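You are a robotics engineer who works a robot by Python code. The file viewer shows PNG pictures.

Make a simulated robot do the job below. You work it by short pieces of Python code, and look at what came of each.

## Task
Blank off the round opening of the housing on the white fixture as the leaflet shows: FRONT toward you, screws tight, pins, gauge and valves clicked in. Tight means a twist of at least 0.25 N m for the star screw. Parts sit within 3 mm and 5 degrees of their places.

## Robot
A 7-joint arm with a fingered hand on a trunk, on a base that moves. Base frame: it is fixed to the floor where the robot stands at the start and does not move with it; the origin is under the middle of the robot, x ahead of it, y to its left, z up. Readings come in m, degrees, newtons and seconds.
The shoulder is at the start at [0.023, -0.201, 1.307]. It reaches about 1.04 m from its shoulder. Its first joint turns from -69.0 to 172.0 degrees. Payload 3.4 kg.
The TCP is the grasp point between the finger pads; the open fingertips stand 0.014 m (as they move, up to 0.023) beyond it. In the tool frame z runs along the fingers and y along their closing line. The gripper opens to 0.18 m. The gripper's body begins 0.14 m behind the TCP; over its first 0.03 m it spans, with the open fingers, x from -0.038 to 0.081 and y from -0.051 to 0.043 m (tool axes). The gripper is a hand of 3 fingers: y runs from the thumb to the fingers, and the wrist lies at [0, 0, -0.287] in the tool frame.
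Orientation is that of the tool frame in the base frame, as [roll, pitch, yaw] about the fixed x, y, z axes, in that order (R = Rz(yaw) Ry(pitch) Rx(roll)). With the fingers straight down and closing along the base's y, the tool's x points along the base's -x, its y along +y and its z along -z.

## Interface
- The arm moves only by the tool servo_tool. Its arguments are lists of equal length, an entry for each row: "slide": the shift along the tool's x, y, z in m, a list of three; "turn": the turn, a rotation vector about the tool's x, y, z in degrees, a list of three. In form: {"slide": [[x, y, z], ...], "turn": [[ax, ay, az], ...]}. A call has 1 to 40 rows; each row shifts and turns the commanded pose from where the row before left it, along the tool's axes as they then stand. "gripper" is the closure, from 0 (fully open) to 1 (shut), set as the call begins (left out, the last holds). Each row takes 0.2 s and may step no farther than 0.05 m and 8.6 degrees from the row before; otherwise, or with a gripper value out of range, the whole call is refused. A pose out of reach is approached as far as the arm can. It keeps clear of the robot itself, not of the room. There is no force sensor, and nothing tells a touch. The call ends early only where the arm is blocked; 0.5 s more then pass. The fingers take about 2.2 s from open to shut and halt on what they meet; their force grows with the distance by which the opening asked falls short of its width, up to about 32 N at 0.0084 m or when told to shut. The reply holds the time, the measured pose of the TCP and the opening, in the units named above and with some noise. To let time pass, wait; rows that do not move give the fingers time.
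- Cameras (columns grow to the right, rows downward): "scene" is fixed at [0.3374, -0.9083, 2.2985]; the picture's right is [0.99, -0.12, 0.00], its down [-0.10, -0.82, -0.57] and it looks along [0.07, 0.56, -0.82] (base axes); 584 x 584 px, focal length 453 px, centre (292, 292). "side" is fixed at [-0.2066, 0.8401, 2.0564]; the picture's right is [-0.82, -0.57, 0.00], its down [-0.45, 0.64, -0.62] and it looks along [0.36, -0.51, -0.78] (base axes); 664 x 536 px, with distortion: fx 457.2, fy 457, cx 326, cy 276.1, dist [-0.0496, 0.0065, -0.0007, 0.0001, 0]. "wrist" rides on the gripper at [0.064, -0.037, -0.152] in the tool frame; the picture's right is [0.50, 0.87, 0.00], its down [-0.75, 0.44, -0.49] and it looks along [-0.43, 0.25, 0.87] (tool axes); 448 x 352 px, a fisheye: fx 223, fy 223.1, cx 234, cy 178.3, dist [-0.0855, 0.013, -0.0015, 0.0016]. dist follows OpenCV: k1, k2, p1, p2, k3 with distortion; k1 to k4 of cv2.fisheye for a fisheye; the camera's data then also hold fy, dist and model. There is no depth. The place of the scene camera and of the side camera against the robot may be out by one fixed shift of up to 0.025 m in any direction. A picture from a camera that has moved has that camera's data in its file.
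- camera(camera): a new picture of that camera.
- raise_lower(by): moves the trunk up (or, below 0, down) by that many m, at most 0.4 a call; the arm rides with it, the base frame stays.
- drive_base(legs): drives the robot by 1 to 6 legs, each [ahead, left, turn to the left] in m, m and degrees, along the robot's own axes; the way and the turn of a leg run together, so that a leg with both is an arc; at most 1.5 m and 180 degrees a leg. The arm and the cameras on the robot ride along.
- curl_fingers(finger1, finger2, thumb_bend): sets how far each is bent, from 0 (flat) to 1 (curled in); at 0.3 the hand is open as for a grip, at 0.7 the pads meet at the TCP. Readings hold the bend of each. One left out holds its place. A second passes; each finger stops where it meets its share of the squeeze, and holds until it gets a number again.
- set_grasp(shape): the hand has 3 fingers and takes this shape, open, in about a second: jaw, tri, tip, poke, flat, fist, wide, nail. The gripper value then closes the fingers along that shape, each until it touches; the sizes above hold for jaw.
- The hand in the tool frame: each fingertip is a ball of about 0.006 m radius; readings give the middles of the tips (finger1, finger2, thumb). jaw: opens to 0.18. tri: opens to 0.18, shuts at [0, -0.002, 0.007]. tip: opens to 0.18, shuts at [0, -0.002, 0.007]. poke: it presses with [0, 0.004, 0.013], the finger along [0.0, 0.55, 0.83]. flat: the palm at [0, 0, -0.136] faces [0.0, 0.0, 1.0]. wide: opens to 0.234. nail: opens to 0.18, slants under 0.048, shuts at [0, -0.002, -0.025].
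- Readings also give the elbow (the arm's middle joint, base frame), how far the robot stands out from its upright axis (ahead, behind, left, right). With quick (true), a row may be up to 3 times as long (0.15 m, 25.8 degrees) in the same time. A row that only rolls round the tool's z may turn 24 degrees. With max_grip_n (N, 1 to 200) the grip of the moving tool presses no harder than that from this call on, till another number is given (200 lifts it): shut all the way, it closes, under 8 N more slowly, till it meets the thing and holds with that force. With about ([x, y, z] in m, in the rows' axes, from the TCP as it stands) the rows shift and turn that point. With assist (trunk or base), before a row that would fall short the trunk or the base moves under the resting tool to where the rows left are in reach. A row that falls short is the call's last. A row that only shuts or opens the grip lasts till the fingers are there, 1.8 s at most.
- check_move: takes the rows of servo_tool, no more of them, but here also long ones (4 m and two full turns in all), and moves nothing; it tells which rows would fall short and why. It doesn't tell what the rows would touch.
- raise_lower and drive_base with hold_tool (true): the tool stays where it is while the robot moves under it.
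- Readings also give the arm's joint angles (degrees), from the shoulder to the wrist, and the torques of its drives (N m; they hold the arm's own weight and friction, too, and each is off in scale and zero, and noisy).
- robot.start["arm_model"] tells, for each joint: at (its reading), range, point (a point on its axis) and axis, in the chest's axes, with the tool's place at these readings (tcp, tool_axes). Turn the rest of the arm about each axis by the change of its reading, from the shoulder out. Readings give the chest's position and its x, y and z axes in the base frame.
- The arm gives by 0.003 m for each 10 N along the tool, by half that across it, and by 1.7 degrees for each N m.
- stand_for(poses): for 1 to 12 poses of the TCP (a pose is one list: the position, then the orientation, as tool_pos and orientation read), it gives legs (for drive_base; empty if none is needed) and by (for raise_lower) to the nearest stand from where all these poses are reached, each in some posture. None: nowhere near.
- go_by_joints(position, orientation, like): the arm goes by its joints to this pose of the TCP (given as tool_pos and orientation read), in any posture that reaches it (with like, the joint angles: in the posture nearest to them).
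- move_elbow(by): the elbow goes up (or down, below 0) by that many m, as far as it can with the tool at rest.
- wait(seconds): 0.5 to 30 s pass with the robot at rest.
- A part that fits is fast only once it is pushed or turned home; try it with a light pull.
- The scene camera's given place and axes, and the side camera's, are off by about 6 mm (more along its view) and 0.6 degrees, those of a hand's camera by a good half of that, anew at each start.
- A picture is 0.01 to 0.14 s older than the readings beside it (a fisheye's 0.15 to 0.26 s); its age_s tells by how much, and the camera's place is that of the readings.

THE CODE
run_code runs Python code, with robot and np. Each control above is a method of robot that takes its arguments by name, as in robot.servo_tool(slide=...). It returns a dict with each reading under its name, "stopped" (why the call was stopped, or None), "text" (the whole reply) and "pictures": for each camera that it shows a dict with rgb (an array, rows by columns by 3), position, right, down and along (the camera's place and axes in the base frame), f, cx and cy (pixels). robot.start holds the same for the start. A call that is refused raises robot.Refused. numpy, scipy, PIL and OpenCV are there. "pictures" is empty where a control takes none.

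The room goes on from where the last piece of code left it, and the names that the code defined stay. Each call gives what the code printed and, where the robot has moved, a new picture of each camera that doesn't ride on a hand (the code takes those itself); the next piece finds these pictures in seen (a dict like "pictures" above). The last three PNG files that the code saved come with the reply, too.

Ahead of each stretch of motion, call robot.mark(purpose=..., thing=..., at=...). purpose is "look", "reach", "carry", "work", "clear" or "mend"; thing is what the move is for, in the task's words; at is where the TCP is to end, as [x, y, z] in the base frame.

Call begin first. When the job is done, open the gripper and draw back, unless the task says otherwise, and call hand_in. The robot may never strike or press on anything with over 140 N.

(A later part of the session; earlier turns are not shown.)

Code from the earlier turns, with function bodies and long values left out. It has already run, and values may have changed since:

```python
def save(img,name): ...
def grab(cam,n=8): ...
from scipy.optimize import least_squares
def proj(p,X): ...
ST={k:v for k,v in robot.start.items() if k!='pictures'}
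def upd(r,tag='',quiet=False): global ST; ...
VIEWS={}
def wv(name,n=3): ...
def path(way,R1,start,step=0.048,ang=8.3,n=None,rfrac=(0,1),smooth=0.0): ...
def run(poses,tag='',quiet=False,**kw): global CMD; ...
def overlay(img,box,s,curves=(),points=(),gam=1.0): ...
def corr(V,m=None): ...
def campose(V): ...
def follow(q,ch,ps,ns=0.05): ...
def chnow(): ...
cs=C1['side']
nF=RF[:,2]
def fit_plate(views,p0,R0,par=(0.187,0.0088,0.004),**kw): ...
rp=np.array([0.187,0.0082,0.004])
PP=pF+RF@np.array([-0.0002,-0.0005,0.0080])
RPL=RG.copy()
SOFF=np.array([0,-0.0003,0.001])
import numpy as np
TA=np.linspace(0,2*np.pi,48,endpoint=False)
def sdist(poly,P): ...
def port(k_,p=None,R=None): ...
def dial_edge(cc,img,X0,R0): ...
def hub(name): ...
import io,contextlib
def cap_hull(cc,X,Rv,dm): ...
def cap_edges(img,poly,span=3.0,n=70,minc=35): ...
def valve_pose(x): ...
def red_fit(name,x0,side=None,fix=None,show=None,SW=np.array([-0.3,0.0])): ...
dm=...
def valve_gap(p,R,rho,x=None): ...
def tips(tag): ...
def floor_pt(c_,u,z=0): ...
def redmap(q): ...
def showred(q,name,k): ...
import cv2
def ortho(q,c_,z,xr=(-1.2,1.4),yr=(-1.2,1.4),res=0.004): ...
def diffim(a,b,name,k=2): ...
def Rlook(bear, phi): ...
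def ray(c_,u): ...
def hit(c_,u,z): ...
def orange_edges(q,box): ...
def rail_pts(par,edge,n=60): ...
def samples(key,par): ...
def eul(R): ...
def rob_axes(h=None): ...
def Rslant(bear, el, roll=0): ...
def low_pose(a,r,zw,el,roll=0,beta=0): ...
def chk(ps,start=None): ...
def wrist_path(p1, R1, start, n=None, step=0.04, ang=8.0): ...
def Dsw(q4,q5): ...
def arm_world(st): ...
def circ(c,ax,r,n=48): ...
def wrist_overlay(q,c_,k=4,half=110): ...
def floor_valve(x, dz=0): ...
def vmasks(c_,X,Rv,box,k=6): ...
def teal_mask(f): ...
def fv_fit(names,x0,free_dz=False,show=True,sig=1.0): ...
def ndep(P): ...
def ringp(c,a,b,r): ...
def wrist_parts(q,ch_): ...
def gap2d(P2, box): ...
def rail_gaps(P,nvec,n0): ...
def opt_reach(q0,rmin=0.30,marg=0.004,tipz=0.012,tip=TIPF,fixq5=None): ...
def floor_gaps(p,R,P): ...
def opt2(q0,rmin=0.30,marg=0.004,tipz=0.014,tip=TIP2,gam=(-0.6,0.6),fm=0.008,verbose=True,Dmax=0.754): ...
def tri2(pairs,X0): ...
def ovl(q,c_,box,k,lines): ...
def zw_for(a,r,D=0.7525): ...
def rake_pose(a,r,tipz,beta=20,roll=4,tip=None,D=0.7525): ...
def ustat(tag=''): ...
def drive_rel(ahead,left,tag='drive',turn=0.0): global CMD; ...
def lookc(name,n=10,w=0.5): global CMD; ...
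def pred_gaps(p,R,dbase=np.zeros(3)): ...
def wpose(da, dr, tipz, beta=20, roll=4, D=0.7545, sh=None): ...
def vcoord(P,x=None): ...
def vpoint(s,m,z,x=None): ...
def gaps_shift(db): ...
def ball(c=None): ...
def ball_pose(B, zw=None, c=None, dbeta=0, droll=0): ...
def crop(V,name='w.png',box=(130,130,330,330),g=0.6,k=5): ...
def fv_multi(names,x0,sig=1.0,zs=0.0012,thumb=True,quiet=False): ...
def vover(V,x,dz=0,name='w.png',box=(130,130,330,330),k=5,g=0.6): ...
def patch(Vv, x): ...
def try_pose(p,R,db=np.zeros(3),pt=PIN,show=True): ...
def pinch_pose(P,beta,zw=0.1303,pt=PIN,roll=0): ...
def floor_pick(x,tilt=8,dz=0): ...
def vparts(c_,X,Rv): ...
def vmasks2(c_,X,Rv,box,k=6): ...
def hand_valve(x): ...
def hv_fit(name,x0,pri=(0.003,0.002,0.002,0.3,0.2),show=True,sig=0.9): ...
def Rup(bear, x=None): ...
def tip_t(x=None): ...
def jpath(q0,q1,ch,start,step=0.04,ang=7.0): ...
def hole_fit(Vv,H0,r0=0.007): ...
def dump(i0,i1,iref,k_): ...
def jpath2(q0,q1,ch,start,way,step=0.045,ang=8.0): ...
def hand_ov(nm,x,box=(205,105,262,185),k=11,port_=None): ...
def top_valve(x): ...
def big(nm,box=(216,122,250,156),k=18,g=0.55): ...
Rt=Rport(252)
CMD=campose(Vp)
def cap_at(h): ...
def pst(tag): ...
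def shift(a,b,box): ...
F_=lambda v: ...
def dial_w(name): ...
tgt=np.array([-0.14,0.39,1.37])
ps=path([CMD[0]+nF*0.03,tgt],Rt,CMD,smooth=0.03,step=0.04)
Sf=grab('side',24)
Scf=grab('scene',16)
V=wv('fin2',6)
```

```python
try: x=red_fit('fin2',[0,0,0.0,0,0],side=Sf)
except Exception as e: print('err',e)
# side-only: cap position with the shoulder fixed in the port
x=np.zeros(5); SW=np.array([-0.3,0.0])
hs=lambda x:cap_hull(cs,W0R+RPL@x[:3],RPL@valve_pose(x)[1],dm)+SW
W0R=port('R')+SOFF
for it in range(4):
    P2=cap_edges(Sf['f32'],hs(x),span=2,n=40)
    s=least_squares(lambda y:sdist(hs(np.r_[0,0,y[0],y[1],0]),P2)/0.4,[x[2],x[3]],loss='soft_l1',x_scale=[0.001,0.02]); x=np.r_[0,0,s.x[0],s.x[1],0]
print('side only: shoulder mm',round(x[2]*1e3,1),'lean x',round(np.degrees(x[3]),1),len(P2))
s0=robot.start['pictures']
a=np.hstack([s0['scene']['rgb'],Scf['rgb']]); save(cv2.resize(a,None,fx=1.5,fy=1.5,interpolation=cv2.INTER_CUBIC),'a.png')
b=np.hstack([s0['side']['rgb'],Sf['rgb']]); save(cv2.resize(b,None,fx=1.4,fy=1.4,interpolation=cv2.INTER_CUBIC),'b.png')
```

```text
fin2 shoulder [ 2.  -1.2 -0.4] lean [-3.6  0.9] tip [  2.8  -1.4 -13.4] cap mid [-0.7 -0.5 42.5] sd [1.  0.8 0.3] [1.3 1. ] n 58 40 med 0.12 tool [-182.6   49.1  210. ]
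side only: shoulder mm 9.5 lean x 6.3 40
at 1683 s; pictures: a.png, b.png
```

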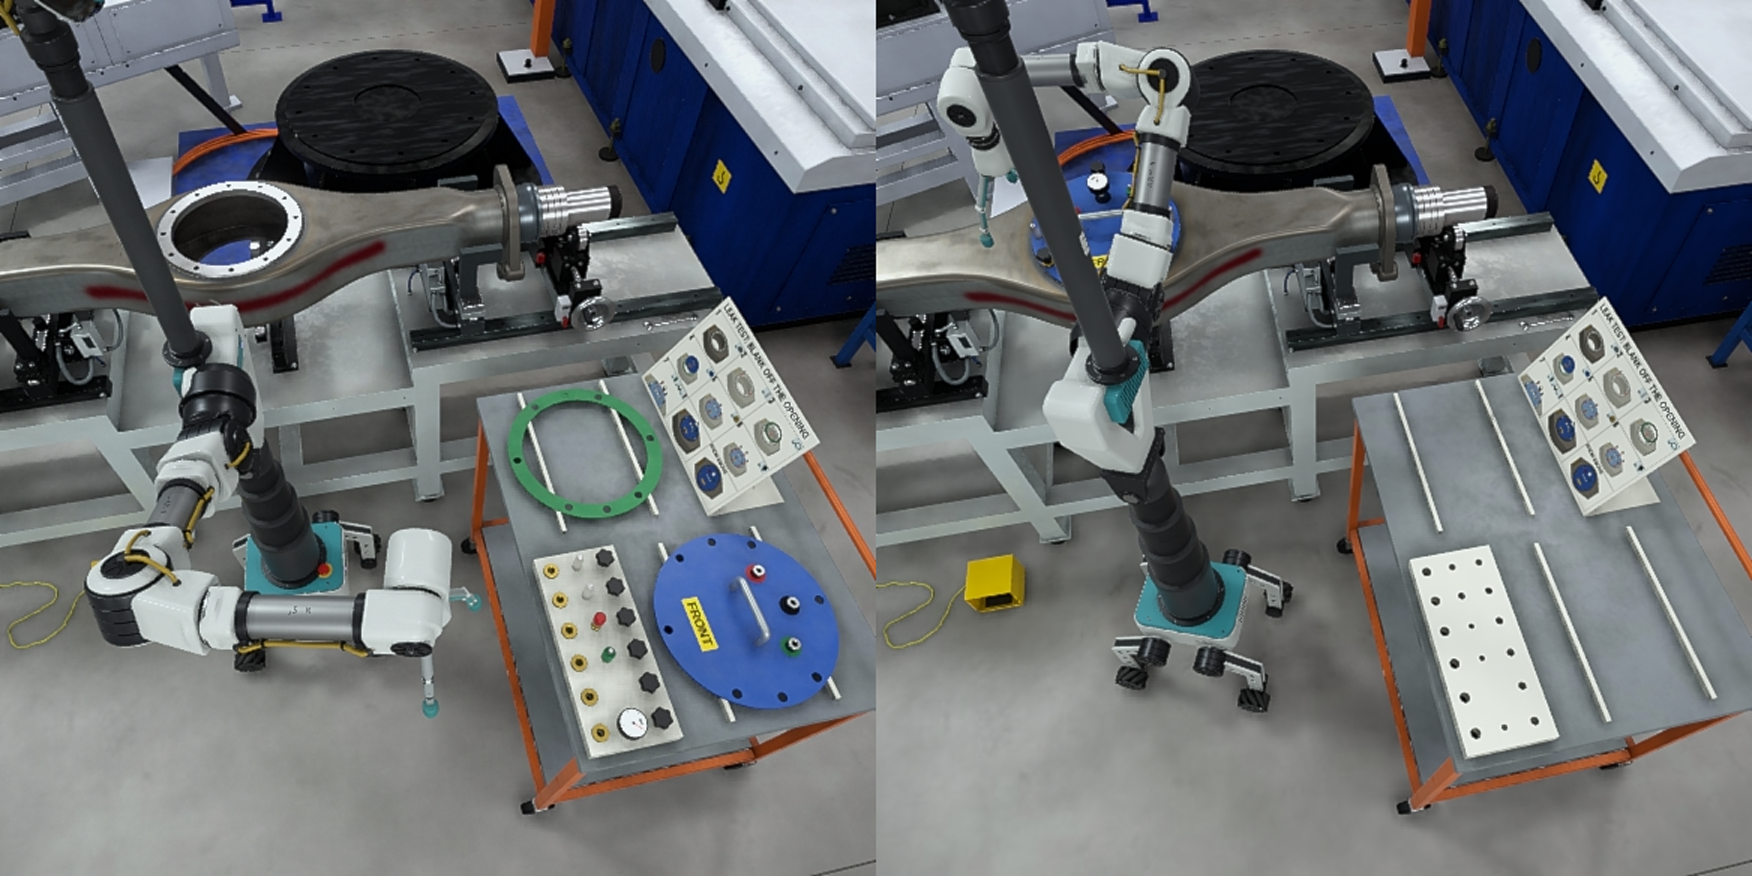

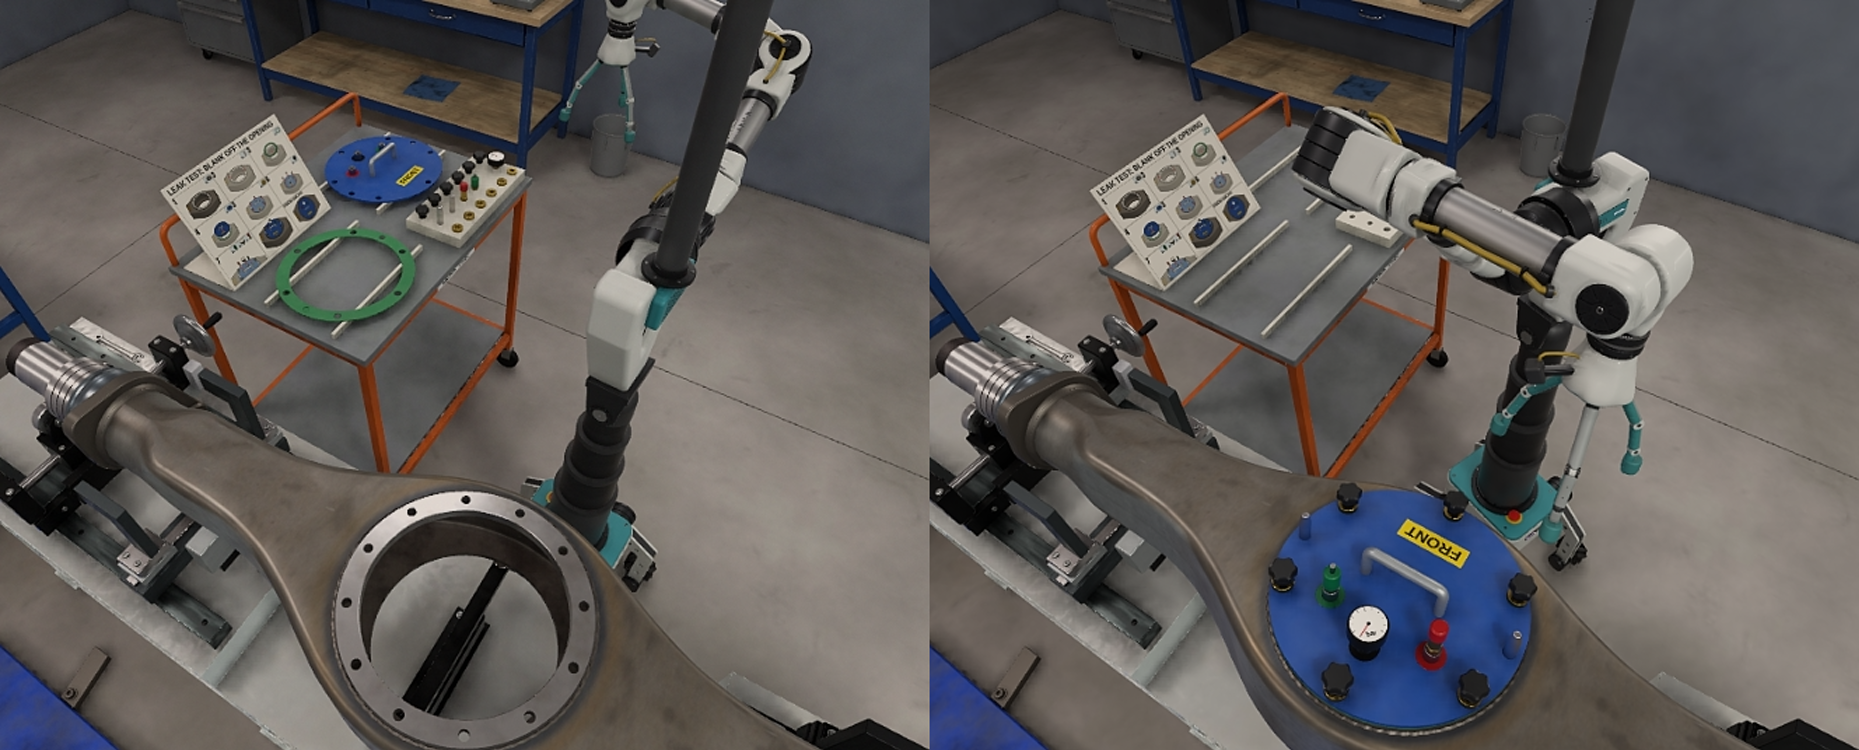

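```python
print('plate axes',RPL.round(2))
J=s.jac; print('side-only sd',np.sqrt(np.diag(np.linalg.inv(J.T@J)))*[1e3,57.3])
X=W0R+nF*0.045
for k,nm in enumerate('xyz'): print('px per mm along plate',nm,(proj(cs,(X+RPL[:,k]*0.001)[None])-proj(cs,X[None])).round(2))
Vv=VIEWS['fin2']; cc=corr(Vv)
with contextlib.redirect_stdout(io.StringIO()): pp_,Rp_,_=fit_plate([(cc,Vv['f32'])],PP,RPL,par=rp,spans=(8,5,3),prior=(0.004,0.1))
Wk_=port('R',pp_,Rp_); cl=lambda h_:np.vstack([h_,h_[:1]])
xa=np.zeros(5); xb=x.copy()
hw=lambda x:cap_hull(cc,Wk_+RPL@x[:3],RPL@valve_pose(x)[1],dm)
a=overlay(Vv['rgb'],(145,2,195,47),16,[(cl(hw(xa)),(0,255,255)),(cl(hw(xb)),(255,255,0))],gam=0.7)
b=overlay(Sf['rgb'],(342,435,384,480),16,[(cl(hs(xa)),(0,255,255)),(cl(hs(xb)),(255,255,0))],gam=0.7)
save(np.hstack([a,b]),'a.png')
```

```text
plate axes [[-0.07 -1.    0.02]
 [ 0.97 -0.07 -0.22]
 [ 0.22  0.    0.98]]
side-only sd [1.5943 1.1166]
px per mm along plate x [[-0.25  0.44]]
px per mm along plate y [[0.5  0.29]]
px per mm along plate z [[ 0.09 -0.29]]
at 1683 s; pictures: a.png
```

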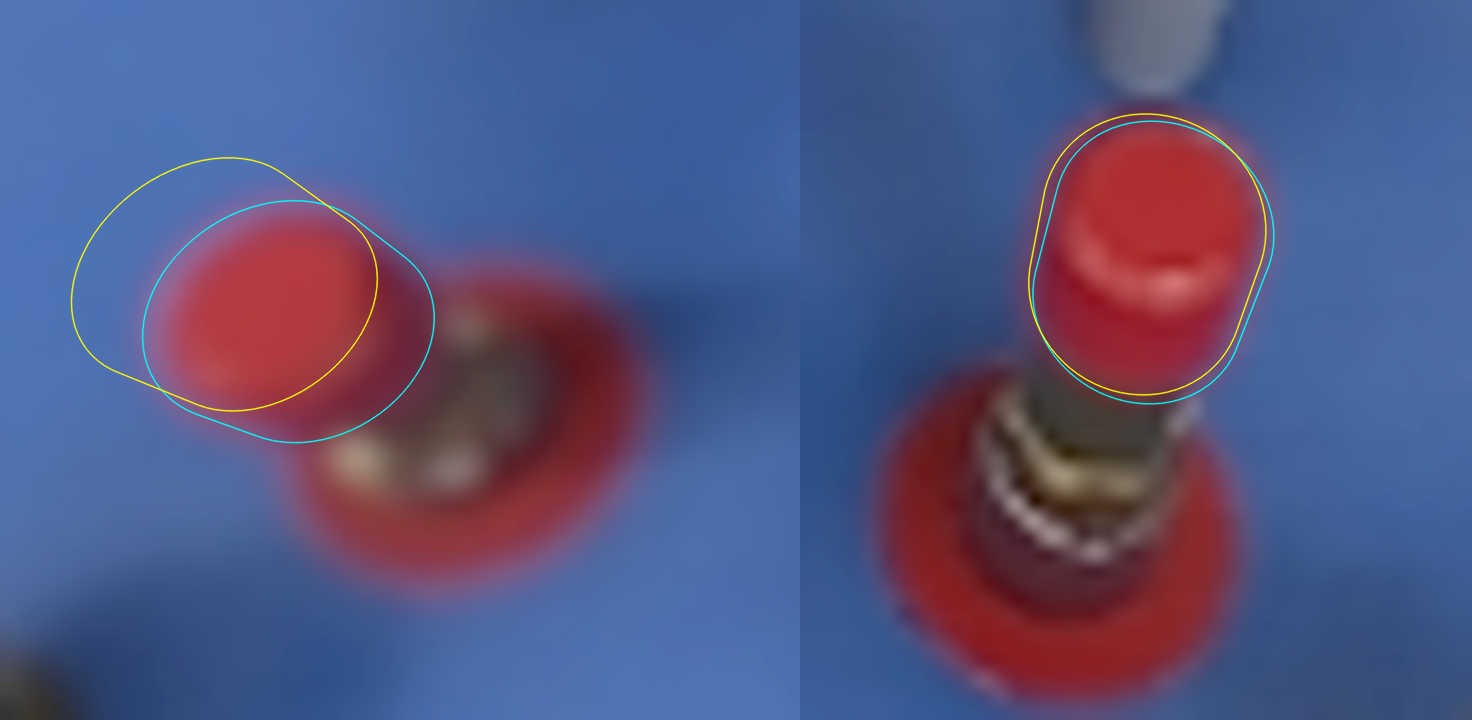

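Request:
hand_in()

```text
Handed in.
```

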